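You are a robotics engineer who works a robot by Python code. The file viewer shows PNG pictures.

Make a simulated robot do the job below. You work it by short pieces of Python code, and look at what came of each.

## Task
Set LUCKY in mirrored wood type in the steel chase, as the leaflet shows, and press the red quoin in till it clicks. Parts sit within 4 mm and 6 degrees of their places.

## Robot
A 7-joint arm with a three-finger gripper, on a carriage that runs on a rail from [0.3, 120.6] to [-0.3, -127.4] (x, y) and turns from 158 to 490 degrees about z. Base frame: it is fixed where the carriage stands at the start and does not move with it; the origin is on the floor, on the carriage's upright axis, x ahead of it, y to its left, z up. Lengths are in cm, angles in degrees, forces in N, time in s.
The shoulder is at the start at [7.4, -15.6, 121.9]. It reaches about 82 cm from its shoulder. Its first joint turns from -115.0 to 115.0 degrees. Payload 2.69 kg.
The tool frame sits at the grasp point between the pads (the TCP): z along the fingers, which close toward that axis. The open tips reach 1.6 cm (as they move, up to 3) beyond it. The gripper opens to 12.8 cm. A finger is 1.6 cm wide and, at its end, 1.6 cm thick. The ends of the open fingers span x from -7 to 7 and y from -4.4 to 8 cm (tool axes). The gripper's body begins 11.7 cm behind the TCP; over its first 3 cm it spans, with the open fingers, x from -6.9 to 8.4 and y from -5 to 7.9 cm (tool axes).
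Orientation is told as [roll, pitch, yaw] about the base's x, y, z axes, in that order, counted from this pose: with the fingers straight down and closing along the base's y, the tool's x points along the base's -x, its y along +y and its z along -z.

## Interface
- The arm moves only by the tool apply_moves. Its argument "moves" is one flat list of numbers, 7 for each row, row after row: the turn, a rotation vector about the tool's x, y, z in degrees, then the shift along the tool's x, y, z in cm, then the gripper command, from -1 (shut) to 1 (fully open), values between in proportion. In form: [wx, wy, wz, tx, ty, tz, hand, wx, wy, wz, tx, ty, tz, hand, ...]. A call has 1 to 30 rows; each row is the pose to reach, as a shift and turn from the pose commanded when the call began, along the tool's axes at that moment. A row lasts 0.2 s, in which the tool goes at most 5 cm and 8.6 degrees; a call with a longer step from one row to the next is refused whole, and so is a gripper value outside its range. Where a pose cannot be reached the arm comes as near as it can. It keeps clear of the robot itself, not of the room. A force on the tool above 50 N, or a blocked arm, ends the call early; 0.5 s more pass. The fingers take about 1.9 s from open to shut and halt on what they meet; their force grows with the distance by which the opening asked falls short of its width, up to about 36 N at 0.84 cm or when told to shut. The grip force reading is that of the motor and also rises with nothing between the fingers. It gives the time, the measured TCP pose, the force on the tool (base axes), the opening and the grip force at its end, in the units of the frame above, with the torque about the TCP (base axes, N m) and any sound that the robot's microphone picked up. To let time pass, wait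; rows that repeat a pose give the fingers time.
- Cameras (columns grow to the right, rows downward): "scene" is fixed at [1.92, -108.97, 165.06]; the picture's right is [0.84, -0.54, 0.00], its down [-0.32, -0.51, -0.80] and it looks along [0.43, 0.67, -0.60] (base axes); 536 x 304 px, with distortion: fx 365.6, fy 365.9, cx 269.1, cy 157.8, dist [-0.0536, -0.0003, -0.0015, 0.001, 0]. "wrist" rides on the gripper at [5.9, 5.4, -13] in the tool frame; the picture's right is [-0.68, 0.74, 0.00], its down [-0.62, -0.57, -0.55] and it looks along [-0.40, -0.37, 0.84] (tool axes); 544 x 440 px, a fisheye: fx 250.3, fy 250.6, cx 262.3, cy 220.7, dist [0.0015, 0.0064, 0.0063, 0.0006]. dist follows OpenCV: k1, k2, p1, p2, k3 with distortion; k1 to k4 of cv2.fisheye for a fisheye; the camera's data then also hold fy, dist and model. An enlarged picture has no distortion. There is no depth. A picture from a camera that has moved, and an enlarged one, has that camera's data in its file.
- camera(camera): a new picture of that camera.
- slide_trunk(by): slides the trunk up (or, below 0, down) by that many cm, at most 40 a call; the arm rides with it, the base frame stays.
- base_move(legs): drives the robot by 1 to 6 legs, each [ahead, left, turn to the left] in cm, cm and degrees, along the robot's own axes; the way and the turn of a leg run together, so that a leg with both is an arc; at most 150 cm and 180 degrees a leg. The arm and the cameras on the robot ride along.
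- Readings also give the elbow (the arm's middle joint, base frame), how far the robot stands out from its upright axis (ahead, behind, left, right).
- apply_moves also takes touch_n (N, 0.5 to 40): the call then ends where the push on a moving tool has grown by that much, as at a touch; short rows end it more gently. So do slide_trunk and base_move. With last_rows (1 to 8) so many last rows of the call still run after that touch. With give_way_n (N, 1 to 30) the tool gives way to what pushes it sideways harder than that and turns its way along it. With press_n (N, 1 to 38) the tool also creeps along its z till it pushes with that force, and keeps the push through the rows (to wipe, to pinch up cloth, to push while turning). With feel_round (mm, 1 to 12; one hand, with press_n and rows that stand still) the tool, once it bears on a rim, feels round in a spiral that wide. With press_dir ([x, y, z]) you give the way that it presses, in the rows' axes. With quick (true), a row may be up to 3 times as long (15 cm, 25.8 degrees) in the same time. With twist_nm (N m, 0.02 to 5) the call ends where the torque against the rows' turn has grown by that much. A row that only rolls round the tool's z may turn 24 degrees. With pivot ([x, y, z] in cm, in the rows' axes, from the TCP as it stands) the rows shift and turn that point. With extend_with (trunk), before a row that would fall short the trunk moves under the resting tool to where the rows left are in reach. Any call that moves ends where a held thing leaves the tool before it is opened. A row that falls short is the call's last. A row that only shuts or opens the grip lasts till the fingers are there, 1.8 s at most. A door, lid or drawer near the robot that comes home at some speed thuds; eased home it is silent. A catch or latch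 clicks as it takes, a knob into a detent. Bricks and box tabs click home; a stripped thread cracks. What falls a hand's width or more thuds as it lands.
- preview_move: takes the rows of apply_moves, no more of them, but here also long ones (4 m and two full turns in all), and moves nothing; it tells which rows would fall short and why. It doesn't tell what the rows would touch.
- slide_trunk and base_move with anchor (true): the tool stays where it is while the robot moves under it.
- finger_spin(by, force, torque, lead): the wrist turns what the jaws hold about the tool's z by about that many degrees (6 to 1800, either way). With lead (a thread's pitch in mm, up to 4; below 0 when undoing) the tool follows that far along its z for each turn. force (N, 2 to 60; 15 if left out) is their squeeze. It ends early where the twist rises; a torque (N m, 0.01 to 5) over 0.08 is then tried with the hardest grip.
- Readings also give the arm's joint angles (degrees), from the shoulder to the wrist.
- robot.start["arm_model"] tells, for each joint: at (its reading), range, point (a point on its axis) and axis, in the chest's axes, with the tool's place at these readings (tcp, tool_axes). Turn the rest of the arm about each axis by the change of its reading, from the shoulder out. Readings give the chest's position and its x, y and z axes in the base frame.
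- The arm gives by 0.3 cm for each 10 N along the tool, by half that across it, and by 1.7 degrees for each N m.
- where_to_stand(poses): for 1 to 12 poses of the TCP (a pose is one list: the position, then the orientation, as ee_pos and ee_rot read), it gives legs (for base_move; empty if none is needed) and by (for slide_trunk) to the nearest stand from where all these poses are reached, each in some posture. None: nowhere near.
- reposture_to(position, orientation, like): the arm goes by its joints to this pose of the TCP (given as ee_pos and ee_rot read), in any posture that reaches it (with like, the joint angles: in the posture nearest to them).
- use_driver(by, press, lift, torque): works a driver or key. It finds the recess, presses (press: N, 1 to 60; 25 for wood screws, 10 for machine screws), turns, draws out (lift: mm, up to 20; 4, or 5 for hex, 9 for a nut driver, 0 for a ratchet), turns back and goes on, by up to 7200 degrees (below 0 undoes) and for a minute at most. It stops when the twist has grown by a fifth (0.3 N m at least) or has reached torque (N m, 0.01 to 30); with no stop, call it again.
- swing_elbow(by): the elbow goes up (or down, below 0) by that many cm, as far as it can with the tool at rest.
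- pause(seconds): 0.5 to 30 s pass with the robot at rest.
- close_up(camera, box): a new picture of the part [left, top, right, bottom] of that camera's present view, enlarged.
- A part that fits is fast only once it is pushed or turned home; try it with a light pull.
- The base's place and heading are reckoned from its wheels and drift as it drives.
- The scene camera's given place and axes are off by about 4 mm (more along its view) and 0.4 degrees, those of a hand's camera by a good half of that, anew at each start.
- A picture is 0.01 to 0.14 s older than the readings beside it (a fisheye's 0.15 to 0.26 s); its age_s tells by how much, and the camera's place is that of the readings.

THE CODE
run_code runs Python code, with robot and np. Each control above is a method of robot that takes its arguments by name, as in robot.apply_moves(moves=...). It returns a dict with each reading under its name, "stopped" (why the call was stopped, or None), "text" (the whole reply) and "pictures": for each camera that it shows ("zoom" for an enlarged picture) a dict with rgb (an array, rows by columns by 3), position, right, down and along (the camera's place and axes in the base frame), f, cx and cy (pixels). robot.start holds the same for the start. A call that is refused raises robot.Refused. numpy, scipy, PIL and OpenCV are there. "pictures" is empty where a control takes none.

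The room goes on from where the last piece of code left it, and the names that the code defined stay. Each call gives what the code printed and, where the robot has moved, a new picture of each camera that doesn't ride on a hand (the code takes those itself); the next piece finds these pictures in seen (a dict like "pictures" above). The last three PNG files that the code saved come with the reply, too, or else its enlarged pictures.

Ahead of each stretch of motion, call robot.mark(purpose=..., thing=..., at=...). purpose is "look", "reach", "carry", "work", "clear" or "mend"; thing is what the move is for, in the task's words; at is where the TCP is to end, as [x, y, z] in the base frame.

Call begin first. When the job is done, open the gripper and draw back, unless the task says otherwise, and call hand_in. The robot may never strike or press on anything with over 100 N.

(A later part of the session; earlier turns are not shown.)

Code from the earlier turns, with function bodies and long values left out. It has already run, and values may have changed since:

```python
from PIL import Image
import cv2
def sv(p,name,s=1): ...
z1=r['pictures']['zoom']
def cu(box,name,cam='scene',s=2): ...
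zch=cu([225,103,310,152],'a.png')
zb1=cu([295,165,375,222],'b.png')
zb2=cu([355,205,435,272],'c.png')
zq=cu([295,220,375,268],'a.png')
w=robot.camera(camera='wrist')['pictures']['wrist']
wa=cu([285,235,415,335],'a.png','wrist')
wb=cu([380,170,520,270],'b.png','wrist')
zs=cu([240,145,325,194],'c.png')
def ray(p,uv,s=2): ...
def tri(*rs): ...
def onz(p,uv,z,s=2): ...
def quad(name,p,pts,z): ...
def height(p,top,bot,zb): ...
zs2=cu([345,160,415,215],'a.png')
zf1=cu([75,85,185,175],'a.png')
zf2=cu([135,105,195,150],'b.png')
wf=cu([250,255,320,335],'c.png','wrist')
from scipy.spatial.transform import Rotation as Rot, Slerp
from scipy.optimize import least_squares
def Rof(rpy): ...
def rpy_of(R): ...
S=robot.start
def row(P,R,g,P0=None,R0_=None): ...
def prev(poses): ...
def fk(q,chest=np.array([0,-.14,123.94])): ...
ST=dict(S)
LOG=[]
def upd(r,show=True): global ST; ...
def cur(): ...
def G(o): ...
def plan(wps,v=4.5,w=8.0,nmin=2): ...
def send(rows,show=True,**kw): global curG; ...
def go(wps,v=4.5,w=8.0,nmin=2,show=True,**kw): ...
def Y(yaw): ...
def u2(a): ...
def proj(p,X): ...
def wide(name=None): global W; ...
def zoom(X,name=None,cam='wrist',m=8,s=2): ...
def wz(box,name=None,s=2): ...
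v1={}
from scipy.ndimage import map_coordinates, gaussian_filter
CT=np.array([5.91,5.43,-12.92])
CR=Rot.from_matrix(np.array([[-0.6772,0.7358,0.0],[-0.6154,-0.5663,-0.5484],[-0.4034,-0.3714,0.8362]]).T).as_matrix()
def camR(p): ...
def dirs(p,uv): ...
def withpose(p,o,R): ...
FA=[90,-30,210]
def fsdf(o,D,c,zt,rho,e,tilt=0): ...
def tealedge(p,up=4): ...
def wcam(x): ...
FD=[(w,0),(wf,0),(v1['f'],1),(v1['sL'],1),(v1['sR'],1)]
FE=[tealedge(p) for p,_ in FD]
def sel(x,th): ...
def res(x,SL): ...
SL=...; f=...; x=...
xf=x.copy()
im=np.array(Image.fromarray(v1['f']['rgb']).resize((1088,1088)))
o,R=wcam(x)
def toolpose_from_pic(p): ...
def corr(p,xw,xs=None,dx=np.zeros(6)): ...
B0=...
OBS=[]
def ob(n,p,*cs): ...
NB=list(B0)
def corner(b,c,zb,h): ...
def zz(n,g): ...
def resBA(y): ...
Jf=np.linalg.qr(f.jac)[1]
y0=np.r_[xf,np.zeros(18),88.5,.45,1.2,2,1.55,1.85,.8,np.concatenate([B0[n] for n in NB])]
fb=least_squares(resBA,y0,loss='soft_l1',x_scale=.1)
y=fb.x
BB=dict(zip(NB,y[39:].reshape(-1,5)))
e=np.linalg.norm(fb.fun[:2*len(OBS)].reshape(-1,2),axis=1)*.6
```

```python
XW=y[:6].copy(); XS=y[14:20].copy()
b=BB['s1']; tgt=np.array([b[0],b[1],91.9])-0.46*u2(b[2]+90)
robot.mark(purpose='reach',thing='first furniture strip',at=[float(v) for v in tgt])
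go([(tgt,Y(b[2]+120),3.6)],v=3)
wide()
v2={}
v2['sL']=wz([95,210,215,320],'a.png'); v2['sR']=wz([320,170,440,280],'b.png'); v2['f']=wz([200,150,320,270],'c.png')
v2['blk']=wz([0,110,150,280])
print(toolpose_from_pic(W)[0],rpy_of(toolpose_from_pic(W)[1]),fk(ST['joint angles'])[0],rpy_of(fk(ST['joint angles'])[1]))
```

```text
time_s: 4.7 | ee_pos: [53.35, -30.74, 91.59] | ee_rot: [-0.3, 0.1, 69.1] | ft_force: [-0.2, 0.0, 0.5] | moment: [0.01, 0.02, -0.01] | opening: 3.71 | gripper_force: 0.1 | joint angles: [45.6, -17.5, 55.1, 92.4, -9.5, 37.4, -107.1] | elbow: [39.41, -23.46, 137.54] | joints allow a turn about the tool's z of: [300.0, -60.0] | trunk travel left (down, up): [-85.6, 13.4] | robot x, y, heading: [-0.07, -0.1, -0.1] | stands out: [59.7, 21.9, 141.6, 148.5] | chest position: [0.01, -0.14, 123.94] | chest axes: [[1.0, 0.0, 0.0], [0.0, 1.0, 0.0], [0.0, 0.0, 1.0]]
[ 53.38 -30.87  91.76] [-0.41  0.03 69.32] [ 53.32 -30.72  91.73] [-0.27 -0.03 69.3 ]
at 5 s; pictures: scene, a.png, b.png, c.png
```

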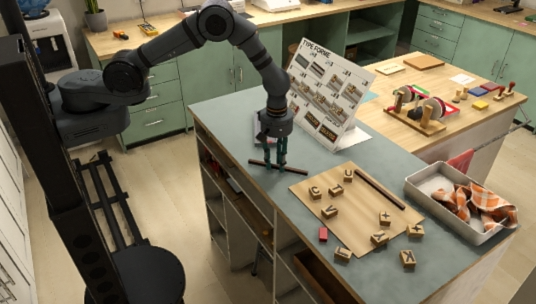

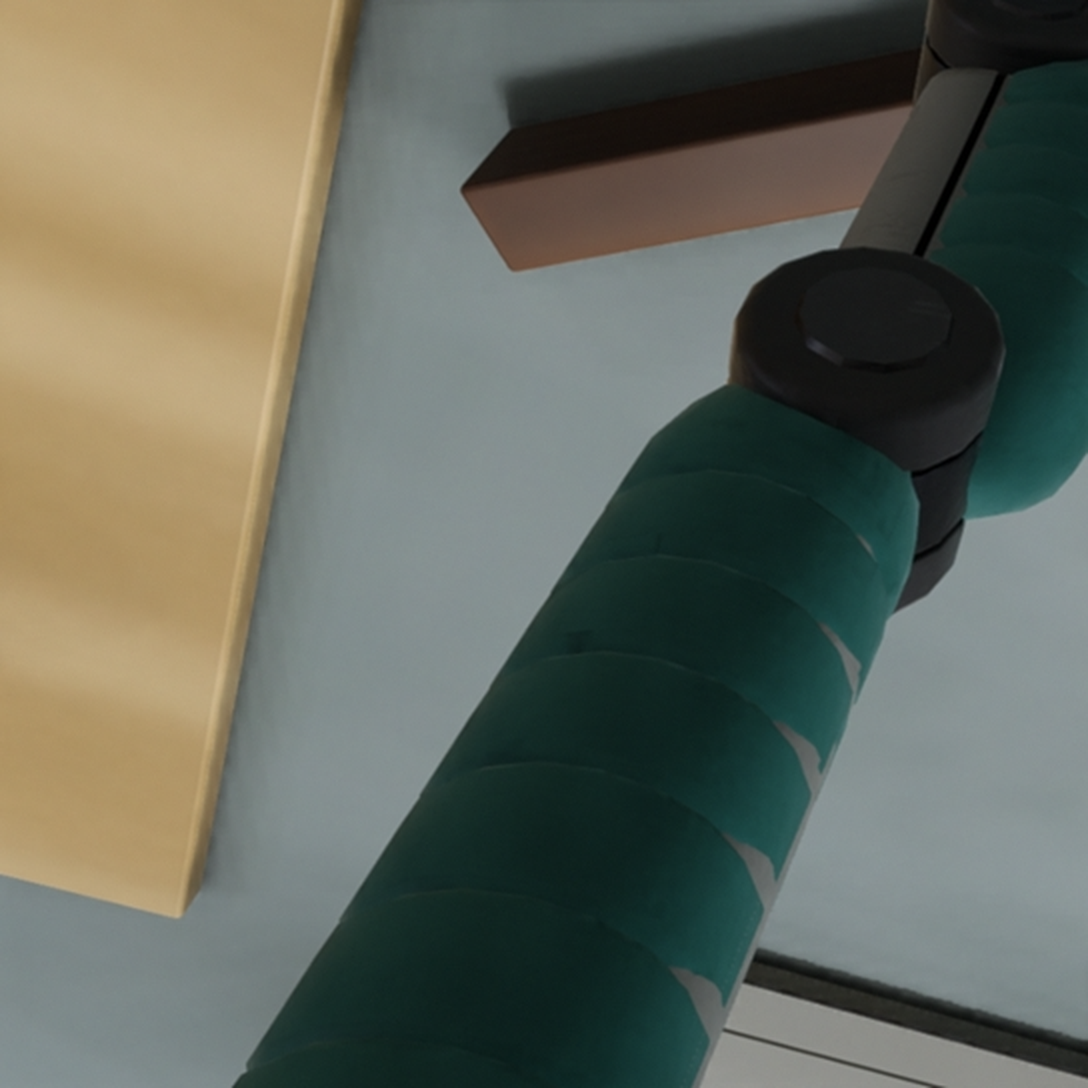

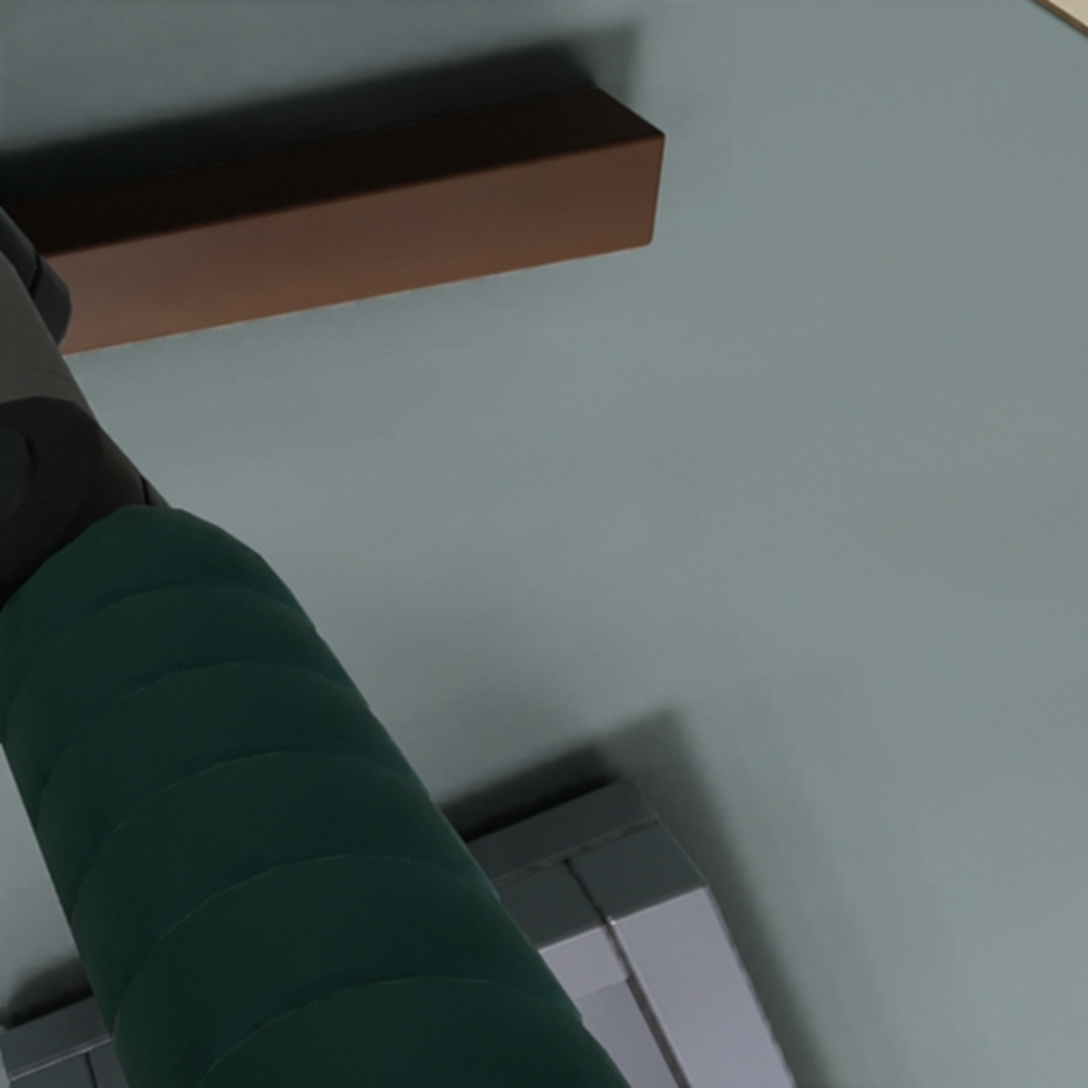

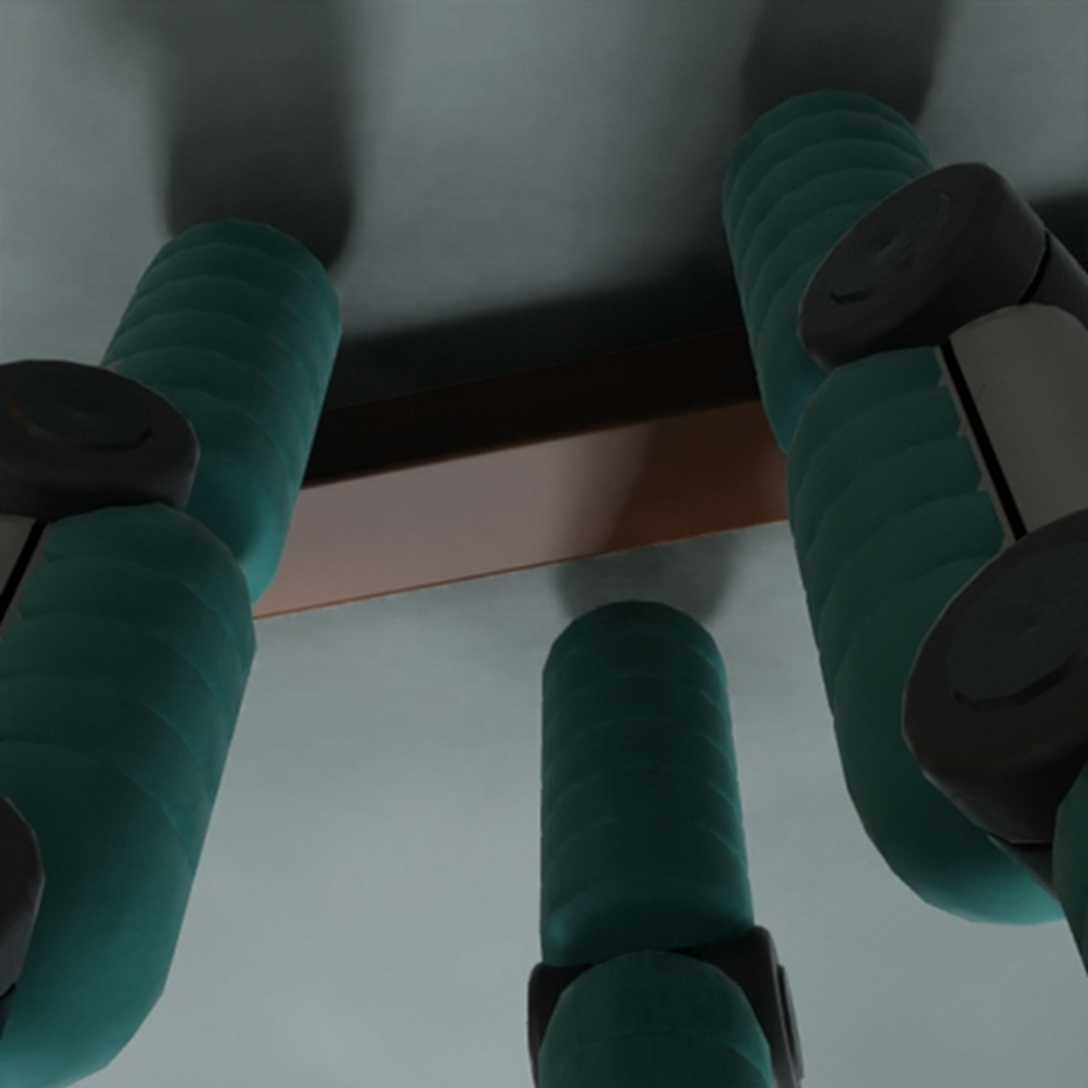

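```python
ob('s1',v2['sL'],(1,-1,1,460,188),(1,1,1,513,271),(1,-1,0,512,128))
ob('s1',v2['sR'],(-1,-1,1,666,132),(-1,1,1,652,243),(-1,-1,0,596,86))
ob('bd',v2['sL'],(1,-1,1,181,919))
ob('co',v2['sR'],(-1,1,1,709,886),(-1,1,0,627,778))
def est(st,p=None):
    ch=np.array(st['chest position']); Rc=Rot.from_matrix(np.array(st['chest axes']).T).as_matrix()
    Pf,Rf,_=fk(st['joint angles'],np.zeros(3)); Ps=[np.array(st['ee_pos']),ch+Rc@Pf]; Rs=[Rof(st['ee_rot']),Rc@Rf]
    if p is not None:
        a,b=toolpose_from_pic(p);Ps.append(a);Rs.append(b)
    return np.mean(Ps,0),Rot.from_matrix(np.array(Rs)).mean().as_matrix()
def setest(p):
    if p['cam']=='wrist' and 'T' not in p: p['T']=est(S if p['st']<0 else LOG[p['st']],p)
    return p
def corr(p,xw=None,xs=None,dx=np.zeros(6)):
    xw=XW if xw is None else xw; xs=XS if xs is None else xs
    if p['cam']=='scene':
        return withpose(p,p['position']+xs[:3],camR(p)@Rot.from_rotvec(np.radians(xs[3:])).as_matrix())
    Pt,Rt=setest(p)['T']; Pt=Pt+dx[:3]; Rt=Rot.from_rotvec(np.radians(dx[3:])).as_matrix()@Rt
    o,R=wcam(xw); return withpose(p,Pt+Rt@o,Rt@R)
def runBA():
    global XW,XS,BB,HG,DX
    sts=sorted({p['st'] for _,p,_,_ in OBS if p['cam']=='wrist'}); ns=len(sts); NB=list(BB)
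    def un(y): return y[:14],y[14:20],y[20:27],dict(zip(sts,y[27:27+6*ns].reshape(-1,6))),dict(zip(NB,y[27+6*ns:].reshape(-1,5)))
    def rf(y):
        xw,xs,g,dx,Bs=un(y);rs=[];cc={}
        for n,p,c,uv in OBS:
            if id(p) not in cc: cc[id(p)]=corr(p,xw,xs,dx.get(p.get('st'),np.zeros(6)))
            rs.append((proj(cc[id(p)],corner(Bs[n],c,*zz(n,g)))[0]-uv)/0.6)
        rs+=[Jf@(xw-xf)*0.7,xs[:3]/.6,xs[3:]/.4]+[np.r_[d[:3]/.05,d[3:]/.07] for d in dx.values()]
        return np.concatenate(rs)
    fb=least_squares(rf,np.r_[XW,xf[6:],XS,HG,np.zeros(6*ns),np.concatenate([BB[n] for n in NB])],loss='soft_l1',x_scale=.1)
    xw,XS,HG,DX,BB=un(fb.x);XW=xw[:6]
    print('wrist',xw,'\nscene',XS,'\nheights',HG.round(3).tolist());[print(k,v) for k,v in DX.items()];[print(k,v) for k,v in BB.items()]
    e=np.linalg.norm(fb.fun[:2*len(OBS)].reshape(-1,2),axis=1)*.6; print(np.sqrt(np.mean(e**2)),[(i,OBS[i][0],OBS[i][2],round(float(e[i]),1)) for i in np.argsort(-e)[:6]])
    print('sd',np.sqrt(np.diag(np.linalg.inv(fb.jac.T@fb.jac)))[:27])
HG=y[32:39].copy(); runBA()
def fingers(p,r0,z0=2.95):
    o,R=wcam(XW);E=tealedge(p);D=dirs(p,E)@R.T;out=[]
    for a in FA:
        x=np.array([r0,z0,-.01])
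        for th in (.3,.1):
            s,z=fsdf(o,D,x[0]*u2(a),x[1],.79,.29,x[2]); ok=(abs(s)<th)&(z>x[1]-2.3)
            if ok.sum()<10: break
            x=least_squares(lambda x:np.r_[fsdf(o,D[ok],x[0]*u2(a),x[1],.79,.29,x[2])[0]/.03,(x[0]-r0)/.1,(x[1]-z0)/.1,x[2]/.05],x,loss='soft_l1',diff_step=1e-3).x
        out.append(np.r_[x,ok.sum()])
    return np.array(out)
print(fingers(v2['f'],2.65).round(3).tolist())
print(est(ST,W)[0])
```

```text
wrist [-0.2  -0.22  0.19  0.46  0.13  0.03  0.79  0.29  7.19  1.59 -0.    3.26  2.96 -0.02] 
scene [-0.8  -1.09 -0.21 -0.3  -0.53 -0.33] 
heights [88.077, 0.54, 1.256, 2.016, 1.476, 1.898, 0.866]
-1 [-0.   -0.01 -0.   -0.15 -0.02 -0.09]
0 [ 0.02 -0.01 -0.07  0.01  0.12  0.03]
1 [-0.01  0.04  0.09  0.02  0.01 -0.  ]
s1 [ 53.98 -30.53 -50.94  20.68   1.15]
s2 [ 74.22 -56.65  89.91  20.68   1.12]
C [ 56.17 -48.03  75.96   3.92   2.52]
U [ 70.06 -47.26  49.05   3.92   2.63]
T [ 62.25 -50.64   0.11   3.93   2.62]
V [ 54.76 -56.59   0.06   3.92   2.73]
S1 [ 66.28 -66.91  47.19   3.95   2.77]
Y [ 59.69 -71.4  176.58   3.86   2.75]
K [ 61.21 -79.8   58.16   3.97   2.87]
L [ 48.3  -69.89 -58.98   3.94   2.33]
Q [ 48.38 -61.79  52.59   3.95   2.15]
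co [63.22 -7.97 60.44 23.1   8.81]
ci [63.22 -7.94 60.39 20.96  6.44]
bd [ 64.2  -56.62  89.9   31.91  25.81]
0.6597133277890707 [(np.int64(136), 's1', (-1, -1, 0), 1.6), (np.int64(98), 'Q', (-1, -1, 1), 1.5), (np.int64(10), 's1', (1, -1, 0), 1.4), (np.int64(125), 'bd', (1, -1, 1), 1.3), (np.int64(121), 'bd', (1, 1, 1), 1.3), (np.int64(13), 's1', (-1, -1, 0), 1.2)]
sd [0.05 0.05 0.13 0.1  0.08 0.05 0.01 0.13 0.04 0.06 0.01 0.03 0.08 0.01 0.19 0.18 0.25 0.07 0.1  0.06 0.16 0.03 0.01 0.02 0.03 0.02 0.06]
[[2.65, 2.95, -0.01, 0.0], [2.637, 2.941, -0.025, 26.0], [2.684, 2.999, -0.011, 135.0]]
[ 53.35 -30.78  91.69]
at 5 s; pictures: none, as the robot has not moved
```

```python
def cur():
    p=W if W.get('st')==len(LOG)-1 else None
    return est(ST,p)
def wide(name=None):
    global W
    W=dict(robot.camera(camera='wrist')['pictures']['wrist']); W['st']=len(LOG)-1; W['cam']='wrist'
    if name: sv(W,name,2)
    return W
def upd(r,show=True):
    global ST
    ST=r; LOG.append({k:v for k,v in r.items() if k!='pictures'}); wide()
    if show:
        print(' | '.join(l for l in r['text'].split('\n') if not l.startswith(('stands','chest axes','trunk travel','elbow'))))
        P,R=cur(); print('  EST',P,rpy_of(R))
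    return r
def grip(o,n=1): return send([[0,0,0,0,0,0,G(o)]]*n)
wide()
b=BB['s1']; tgt=np.array([b[0],b[1],91.25])-0.46*u2(b[2]+90)
rows=plan([(tgt,Y(b[2]+120),3.1)],v=1)
rows.append(rows[-1][:6]+[G(1.4)])
send(rows)
v3={}
v3['sL']=wz([120,200,200,280],'a.png'); v3['sR']=wz([335,150,415,230],'b.png'); v3['f']=wz([210,160,310,260],'c.png')
print(tgt)
```

```text
time_s: 6.2 | ee_pos: [53.54, -30.77, 91.26] | ee_rot: [0.2, -0.3, 69.2] | ft_force: [0.2, -0.4, -0.4] | moment: [0.0, 0.02, 0.0] | opening: 2.03 | gripper_force: 23.4 | joint angles: [45.3, -17.0, 56.4, 90.3, -9.8, 38.9, -107.7] | joints allow a turn about the tool's z of: [300.0, -60.0] | robot x, y, heading: [-0.07, -0.1, -0.1] | chest position: [0.01, -0.14, 123.94]
  EST [ 53.55 -30.87  91.33] [ 0.22 -0.22 69.19]
[ 53.62 -30.82  91.25]
at 6 s; pictures: scene, a.png, b.png, c.png
```

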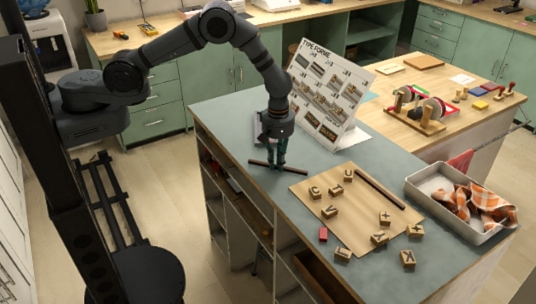

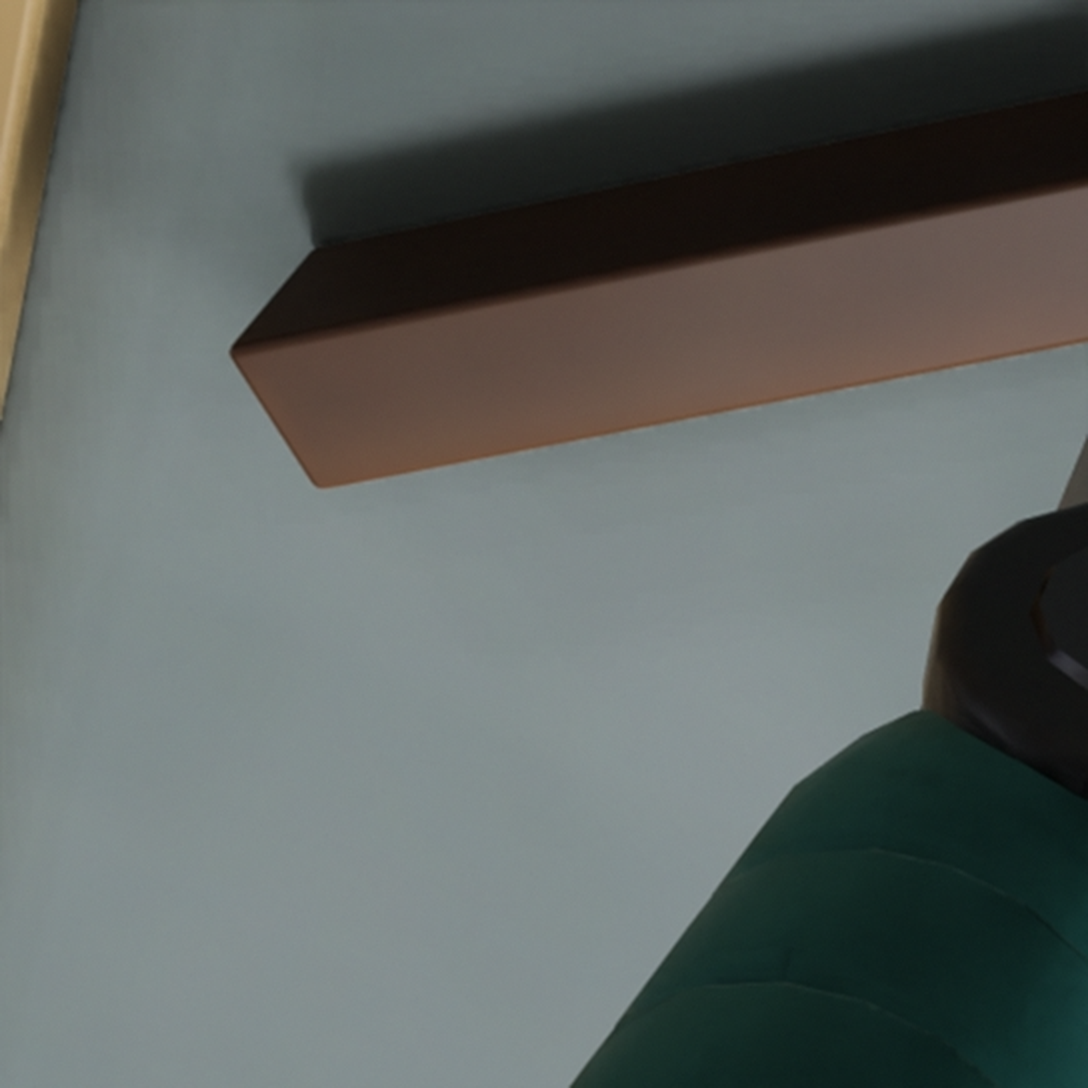

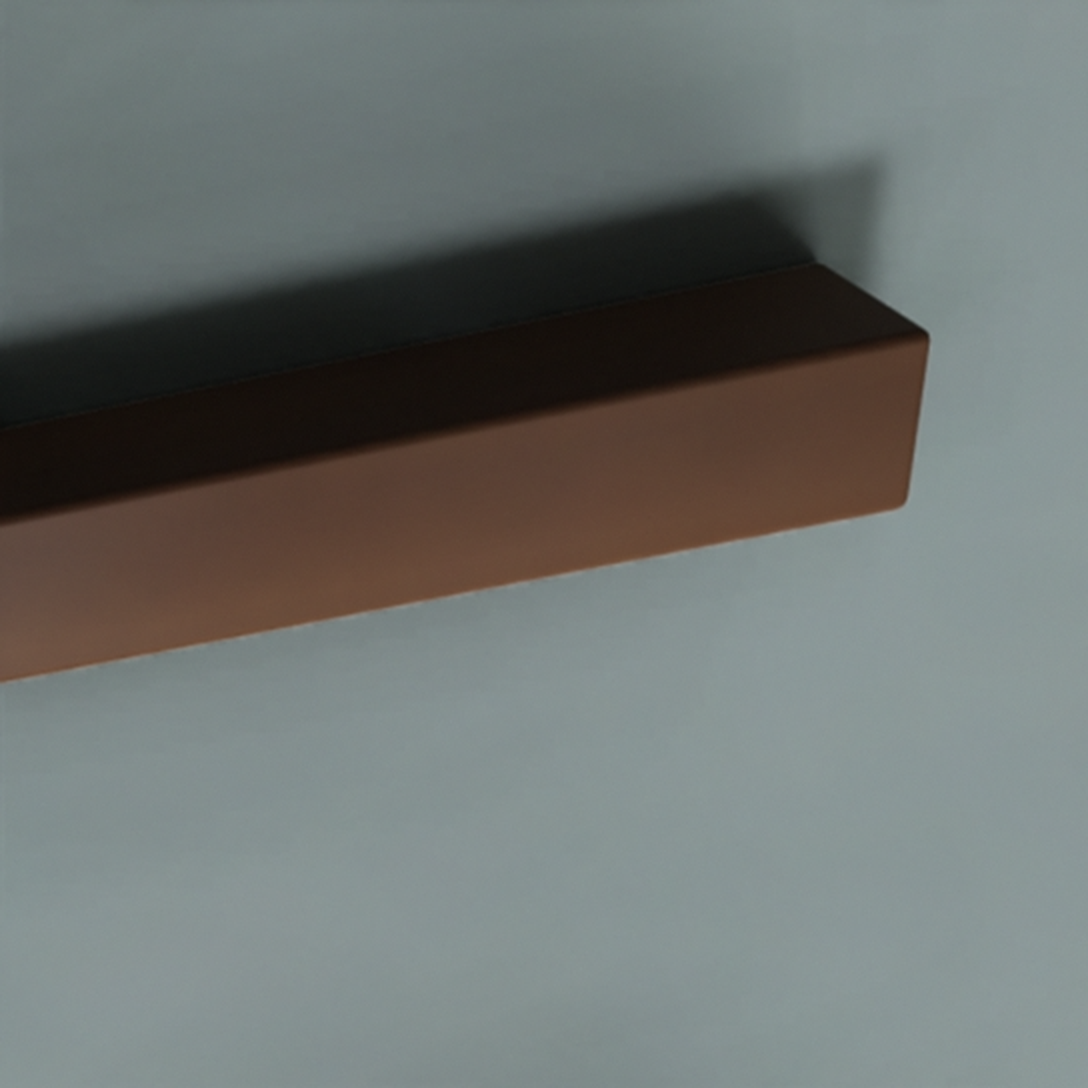

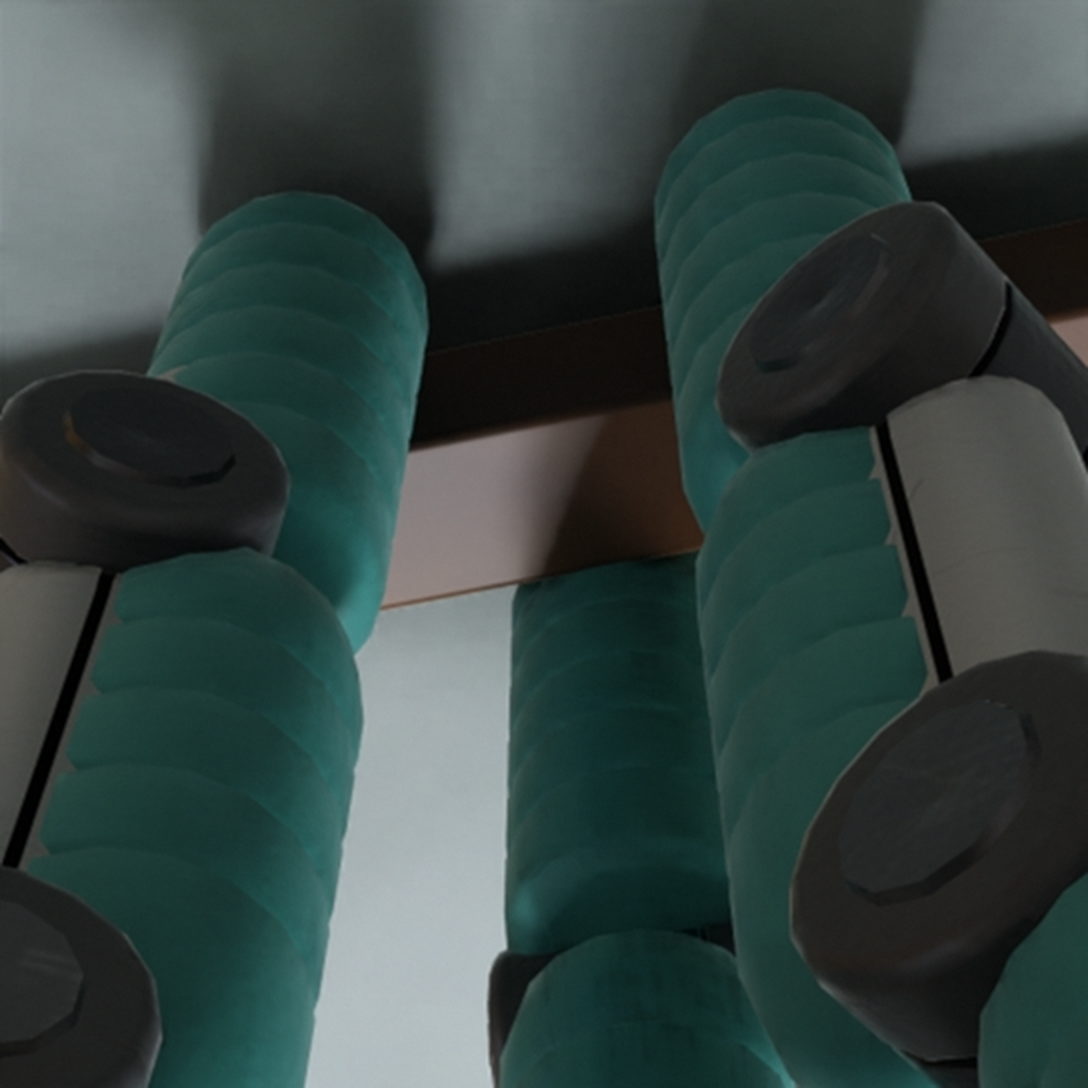

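```python
P,R=cur(); Tgrasp=(P.copy(),R.copy())
ci=BB['ci']; CH=np.array([ci[0],ci[1],0]); cha=ci[2]
tgt=CH+0.09*u2(cha-90)+[0,0,94.0]
robot.mark(purpose='carry',thing='first furniture strip',at=[float(tgt[0]),float(tgt[1]),92.2])
go([(P+[0.2,0.6,3.5],Y(67)),([59,-18,96.5],Y(30)),(tgt,Y(cha-60))])
wide('a.png')
v4={}
v4['sL']=wz([100,170,200,280],'b.png'); v4['sR']=wz([330,120,440,240],'c.png')
```

```text
time_s: 8.9 | ee_pos: [63.16, -7.61, 93.68] | ee_rot: [0.1, 0.2, 0.6] | ft_force: [-0.7, 0.0, 0.7] | moment: [0.01, 0.0, 0.02] | opening: 2.03 | gripper_force: 20.2 | joint angles: [17.5, -13.5, 54.1, 87.9, -11.4, 44.3, -16.0] | joints allow a turn about the tool's z of: [200.0, -160.0] | robot x, y, heading: [-0.07, -0.1, -0.1] | chest position: [0.01, -0.16, 123.94]
  EST [63.24 -7.74 93.73] [0.07 0.13 0.49]
at 9 s; pictures: scene, a.png, b.png, c.png
```

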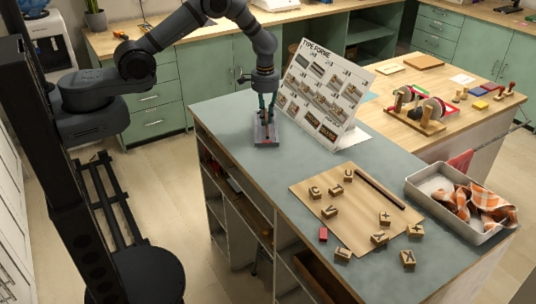

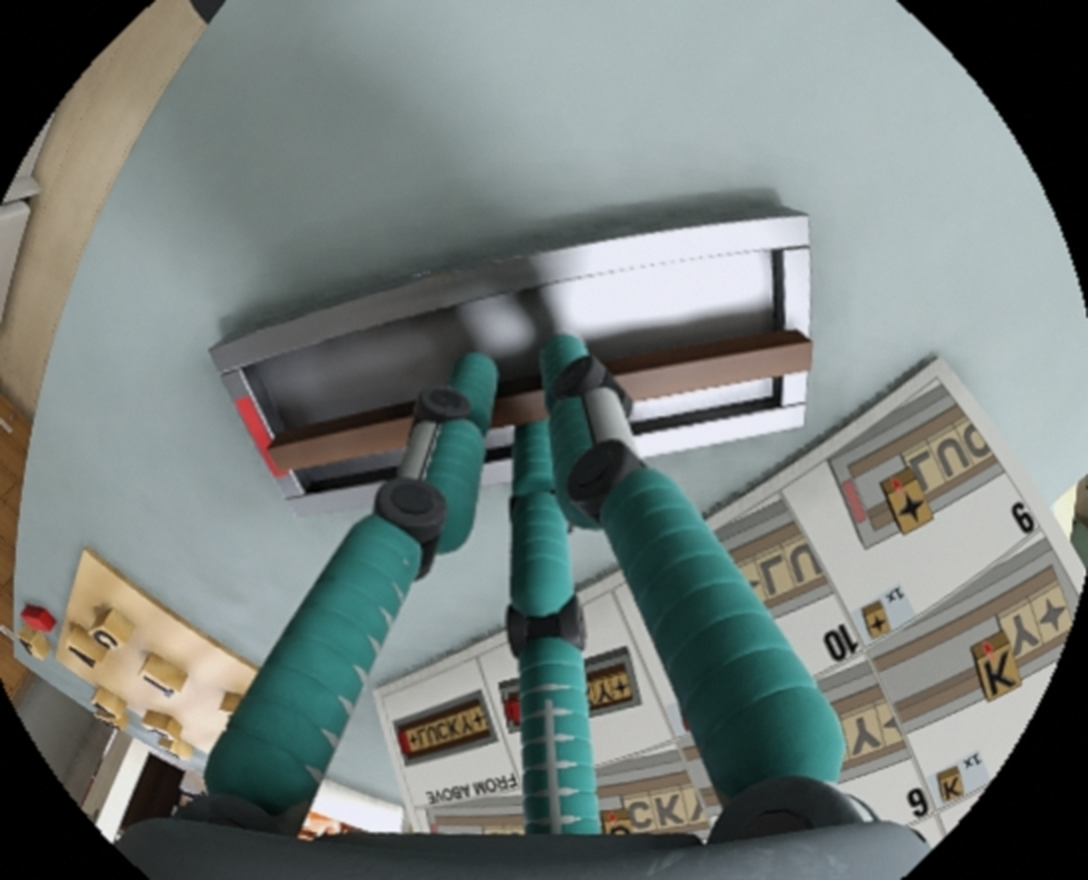

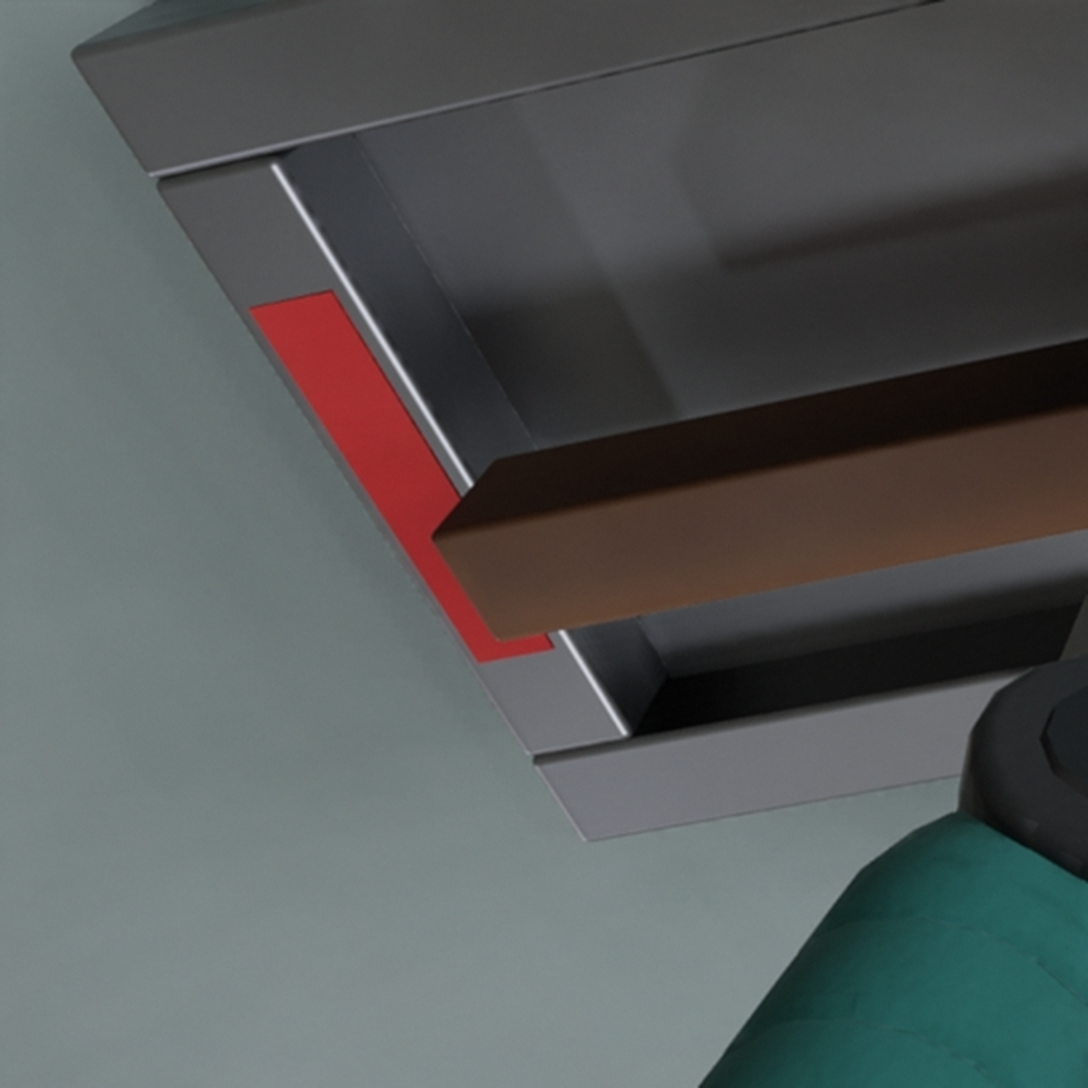

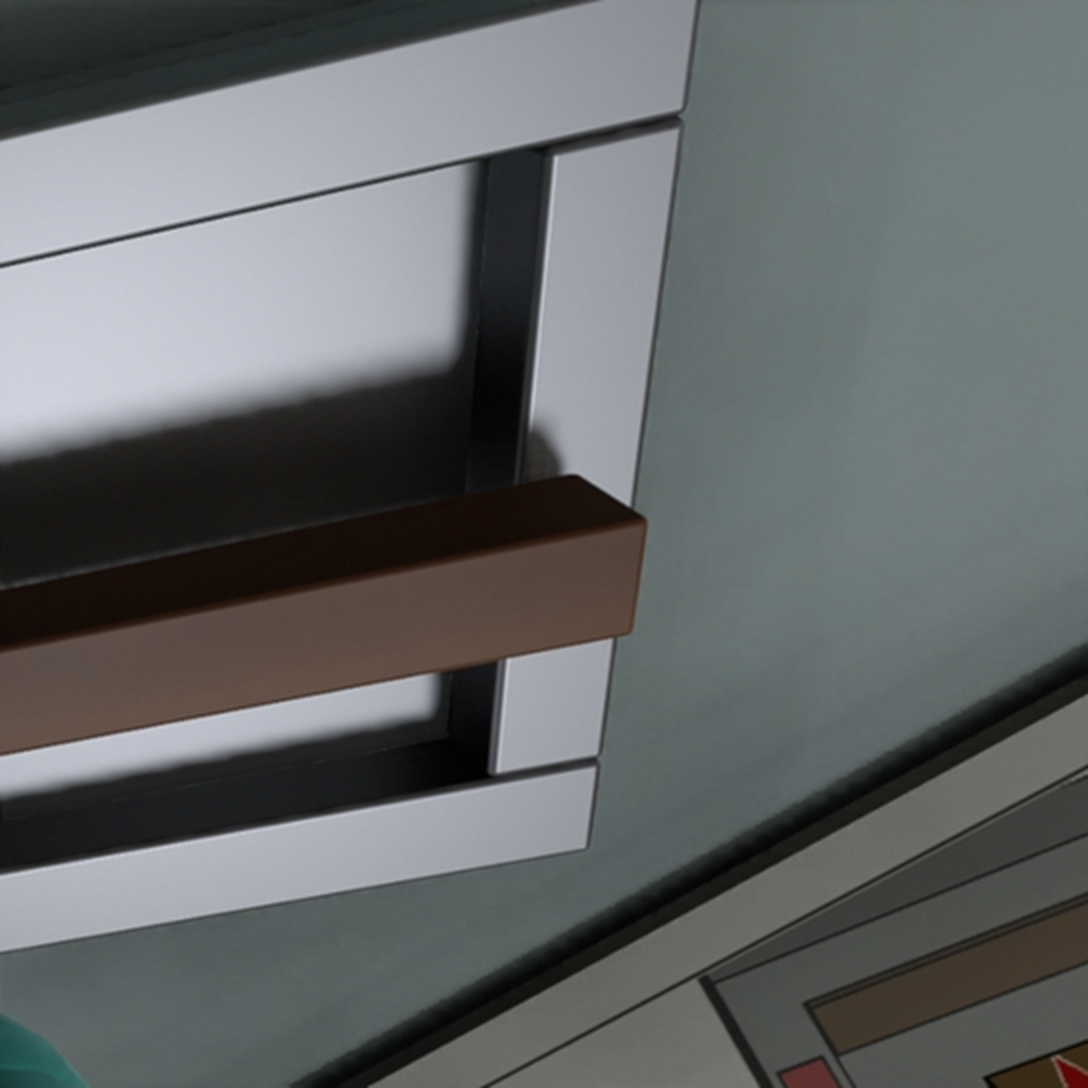

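```python
ob('co',v4['sL'],(-1,1,1,70,53),(-1,-1,1,585,842)); ob('ci',v4['sL'],(-1,-1,1,634,736),(-1,-1,0,668,677),(-1,1,1,277,153))
ob('co',v4['sR'],(1,-1,1,590,849)); ob('ci',v4['sR'],(1,1,1,546,146),(1,-1,1,488,776),(1,-1,0,447,738))
runBA()
def fitbox(obs,dims,c0,a0,tp=3.0,dp=1e-3):
    # obs: (pic,(sl,sw,top,u,v)); returns top-centre, angle, tilt rotvec (deg), dims
    cc={id(p):corr(p) for p,_ in obs}
    def pts(x,c):
        R=Rot.from_euler('z',x[3],degrees=True).as_matrix()@Rot.from_rotvec(np.radians([x[4],x[5],0])).as_matrix()
        return x[:3]+R@np.array([c[0]*x[6]/2,c[1]*x[7]/2,(c[2]-1)*x[8]])
    def rf(x): return np.r_[np.concatenate([(proj(cc[id(p)],pts(x,c))[0]-((np.array(c[3:])+.5)/2-.5)) for p,c in obs])/.7,x[4:6]/tp,(x[6:]-dims)/dp]
    f=least_squares(rf,np.r_[c0,a0,0,0,dims],loss='soft_l1'); print('  rms px',round(float(np.sqrt(np.mean(f.fun[:2*len(obs)]**2))*.7),2)); return f.x
def O(p,*cs): return [(p,c) for c in cs]
sd=np.r_[BB['s1'][3:],HG[2]]
xs0=fitbox(O(v3['sL'],(1,-1,1,227,349),(1,1,1,317,490),(1,-1,0,316,246))+O(v3['sR'],(-1,-1,1,931,333),(-1,1,1,907,506),(-1,-1,0,818,260)),sd,[54,-30.5,89.3],-51); print('at grasp',xs0)
xs1=fitbox(O(v4['sL'],(1,-1,1,431,537),(1,1,1,498,641),(1,-1,0,497,460))+O(v4['sR'],(-1,-1,1,648,521),(-1,1,1,633,633),(-1,-1,0,577,474)),sd,[63,-8,92],-120); print('now',xs1)
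xc=fitbox(O(v4['sL'],(-1,-1,1,634,736),(-1,-1,0,668,677),(-1,1,1,277,153))+O(v4['sR'],(1,1,1,546,146),(1,-1,1,488,776),(1,-1,0,447,738)),np.r_[BB['ci'][3:],HG[5]-HG[6]],[63,-8,90],60,tp=.15); print('chase',xc)
d=xs1[:3]-xc[:3]; print('along',d@u2(xc[3]),'across',d@u2(xc[3]-90),'z',d[2])
P,R=cur(); print(R.T@(xs1[:3]-P),Tgrasp[1].T@(xs0[:3]-Tgrasp[0]))
print(fingers(v3['f'],1.82).round(3).tolist())
```

```text
wrist [-0.18 -0.16  0.15  0.4   0.04  0.01  0.79  0.28  7.21  1.59 -0.    3.28  2.99 -0.02] 
scene [-0.83 -0.85 -0.21 -0.31 -0.47 -0.33] 
heights [88.272, 0.54, 1.248, 2.005, 1.468, 1.897, 0.94]
-1 [ 0.04 -0.02  0.01 -0.08 -0.06 -0.1 ]
0 [-0.02 -0.02 -0.02  0.    0.16  0.04]
1 [-0.04  0.02  0.16  0.02  0.04 -0.  ]
3 [ 0.02  0.03 -0.04 -0.04  0.   -0.02]
s1 [ 53.89 -30.58 -50.94  20.6    1.14]
s2 [ 74.07 -56.65  89.88  20.63   1.12]
C [ 56.07 -48.02  75.94   3.91   2.52]
U [ 69.92 -47.28  49.02   3.91   2.63]
T [ 62.13 -50.63   0.06   3.92   2.61]
V [ 54.66 -56.57  -0.01   3.91   2.72]
S1 [ 66.15 -66.87  47.13   3.94   2.76]
Y [ 59.57 -71.34 176.54   3.85   2.75]
K [ 61.08 -79.72  58.12   3.96   2.86]
L [ 48.21 -69.83 -59.01   3.93   2.32]
Q [ 48.28 -61.75  52.56   3.94   2.15]
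co [63.12 -8.11 60.4  23.09  8.79]
ci [63.09 -8.11 60.41 20.76  6.44]
bd [ 64.07 -56.61  89.85  31.82  25.75]
0.6863130507392127 [(np.int64(136), 's1', (-1, -1, 0), 1.8), (np.int64(98), 'Q', (-1, -1, 1), 1.5), (np.int64(10), 's1', (1, -1, 0), 1.5), (np.int64(121), 'bd', (1, 1, 1), 1.4), (np.int64(13), 's1', (-1, -1, 0), 1.3), (np.int64(125), 'bd', (1, -1, 1), 1.3)]
sd [0.04 0.04 0.12 0.08 0.07 0.05 0.01 0.13 0.04 0.06 0.01 0.02 0.08 0.01 0.17 0.15 0.23 0.06 0.07 0.06 0.13 0.03 0.01 0.02 0.03 0.02 0.03]
  rms px 0.66
at grasp [ 53.82 -30.55  89.41 -50.89  -0.05   0.12  20.6    1.14   1.25]
  rms px 0.46
now [  63.61   -7.91   91.8  -119.46   -0.14    0.13   20.6     1.14    1.25]
  rms px 0.57
chase [63.07 -8.14 90.21 60.46 -0.02 -0.09 20.76  6.44  0.96]
along 0.4671841844169095 across 0.35098924487026645 z 1.5928353961547828
[-0.36 -0.17  1.93] [-0.38 -0.14  1.92]
[[1.82, 2.95, -0.01, 0.0], [1.78, 2.918, -0.02, 21.0], [1.81, 2.939, -0.01, 38.0]]
at 9 s; pictures: none, as the robot has not moved
```

```python
def shift(d,dyaw=0,o=None,v=1.0,nmin=2,rot=None,**kw):
    P,R=cur(); R2=Rot.from_euler('z',dyaw,degrees=True).as_matrix()@R
    if rot is not None: R2=Rot.from_rotvec(np.radians(rot)).as_matrix()@R2
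    return go([(P+np.array(d,float),R2,o)],v=v,nmin=nmin,**kw)
P0_,_=cur()
dd=-0.467*u2(60.4)+0.15*u2(-29.6)+[0,0,-0.15]
shift(dd); print(P0_+dd)
v5={}
v5['sL']=wz([100,170,200,280],'b.png'); v5['sR']=wz([330,120,440,240],'c.png')
```

```text
time_s: 9.5 | ee_pos: [63.24, -8.29, 93.64] | ee_rot: [0.1, 0.2, 0.6] | ft_force: [-0.8, -0.8, -0.4] | moment: [0.0, -0.01, -0.01] | opening: 2.03 | gripper_force: 20.3 | joint angles: [18.0, -13.3, 54.2, 87.8, -11.4, 44.3, -16.8] | joints allow a turn about the tool's z of: [200.0, -160.0] | robot x, y, heading: [-0.07, -0.1, -0.1] | chest position: [0.01, -0.16, 123.94]
  EST [63.2  -8.4  93.67] [0.1  0.15 0.57]
[63.14 -8.22 93.58]
at 10 s; pictures: scene, b.png, c.png
```

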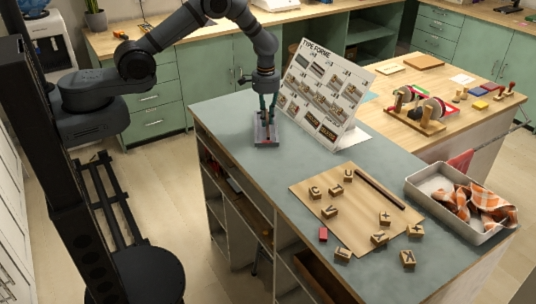

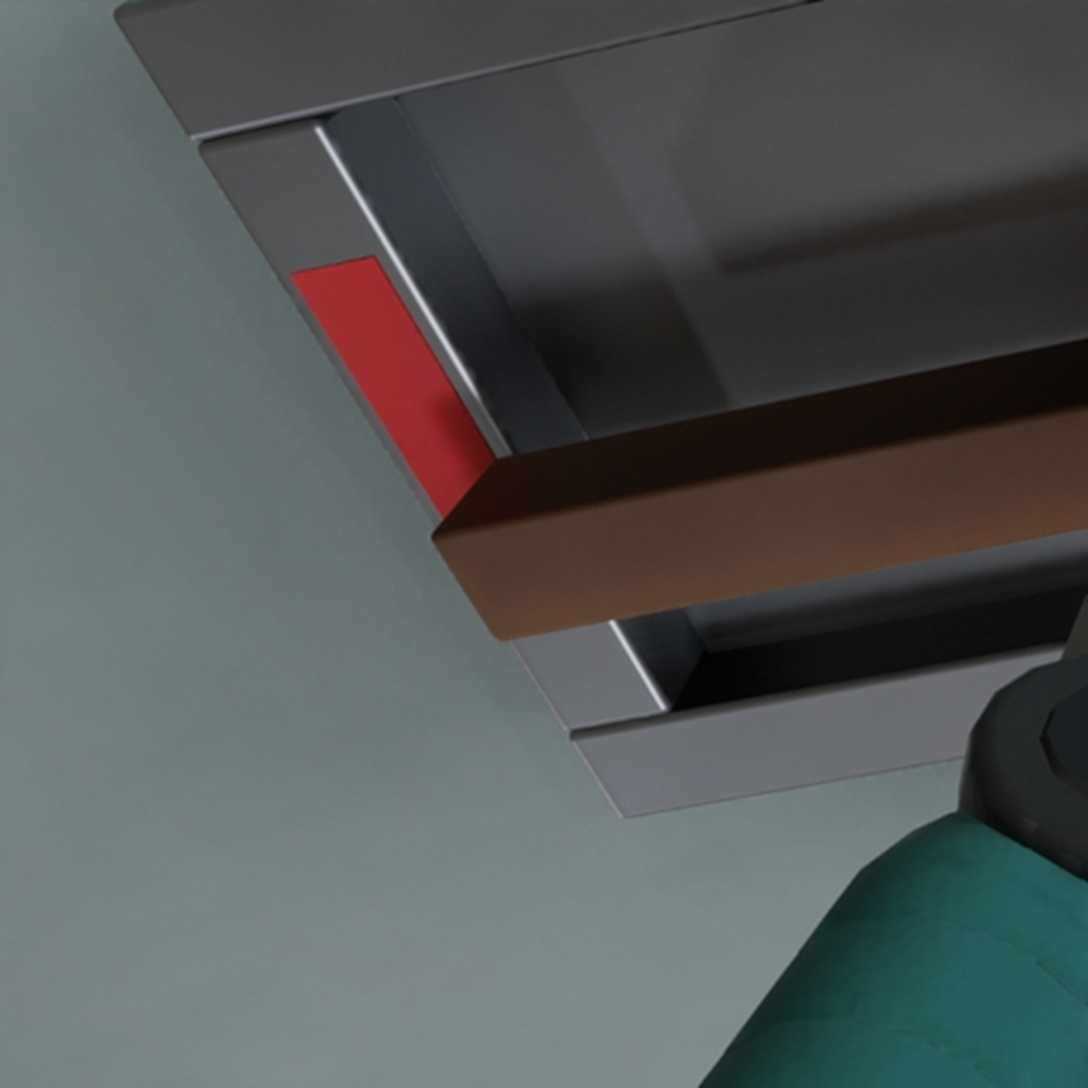

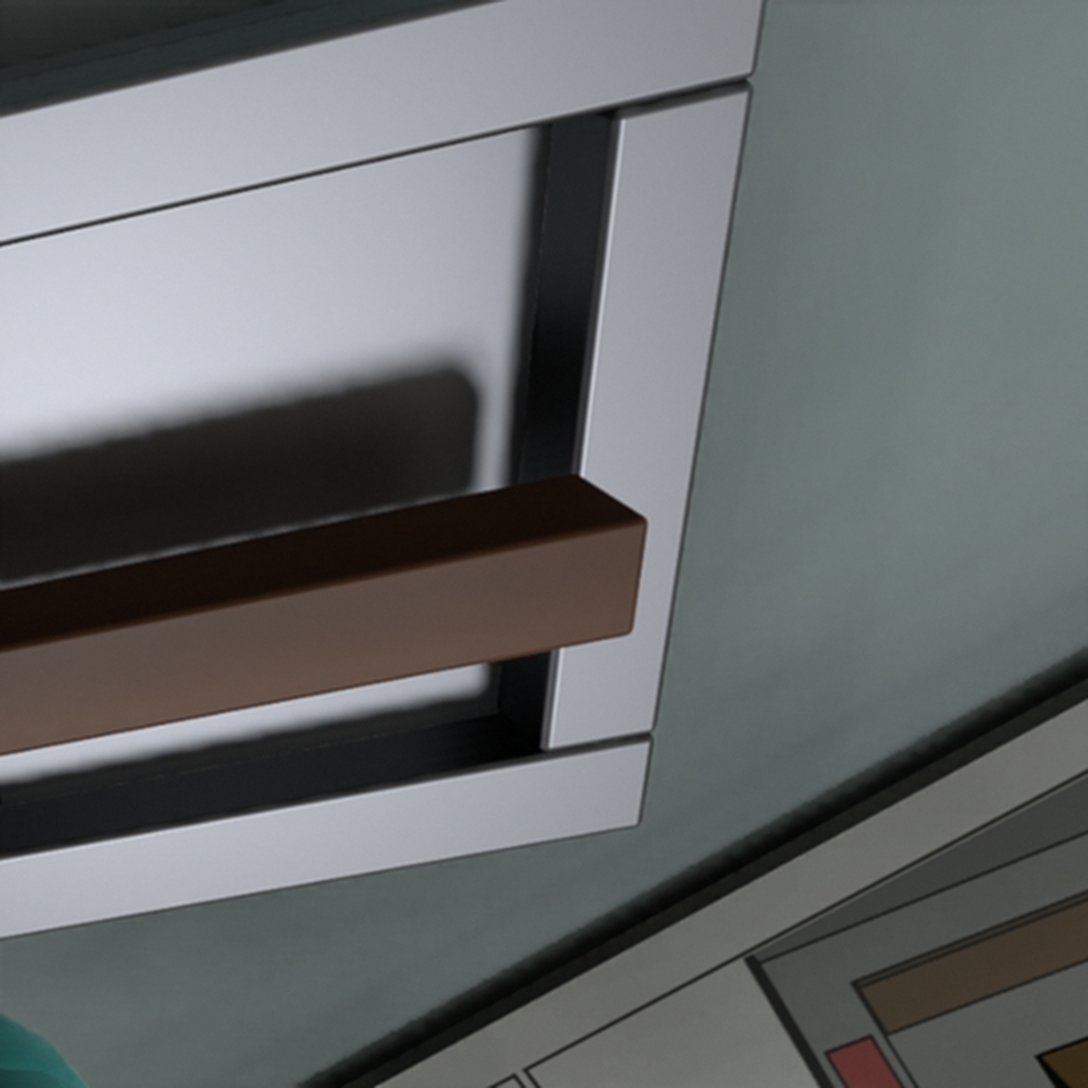

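```python
def stripnow(v): return fitbox(O(v['sL'],(1,-1,1,431,537),(1,1,1,498,641),(1,-1,0,497,460))+O(v['sR'],(-1,-1,1,648,521),(-1,1,1,633,633),(-1,-1,0,577,474)),sd,[63,-8,92],-120)
cd=np.r_[BB['ci'][3:],HG[5]-HG[6]]
xs1=stripnow(v5); print('now',xs1)
xc=fitbox(O(v5['sL'],(-1,-1,1,672,711),(-1,-1,0,705,651),(-1,1,1,319,116))+O(v5['sR'],(1,1,1,612,109),(1,-1,1,539,751),(1,-1,0,498,713)),cd,[63,-8,90],60,tp=.15); print('chase',xc)
d=xs1[:3]-xc[:3]; print('along',d@u2(xc[3]),'across',d@u2(xc[3]-90),'z',d[2])
```

```text
rms px 0.46
now [  63.56   -8.56   91.74 -119.38   -0.17    0.14   20.6     1.14    1.25]
  rms px 0.5
chase [63.11 -8.24 90.15 60.46  0.02 -0.08 20.76  6.44  0.96]
along -0.06037676980856001 across 0.5598872293243818 z 1.5880201902651407
at 10 s; pictures: none, as the robot has not moved
```

```python
shift(0.05*u2(60.4)+[0,0,-1.2],v=0.25,touch_n=2.5)
v6={}
v6['sL']=wz([100,170,200,280],'b.png'); v6['sR']=wz([330,120,440,240],'c.png')
```

```text
time_s: 11.2 | ee_pos: [63.29, -8.11, 92.46] | ee_rot: [0.1, 0.2, 0.6] | ft_force: [-0.1, 1.0, -0.7] | moment: [0.05, 0.02, -0.01] | opening: 2.03 | gripper_force: 20.5 | joint angles: [17.8, -13.2, 56.0, 87.2, -11.0, 42.9, -16.3] | joints allow a turn about the tool's z of: [200.0, -160.0] | robot x, y, heading: [-0.07, -0.1, -0.1] | chest position: [0.01, -0.14, 123.94]
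  EST [63.29 -8.31 92.51] [0.09 0.15 0.54]
at 11 s; pictures: scene, b.png, c.png
```

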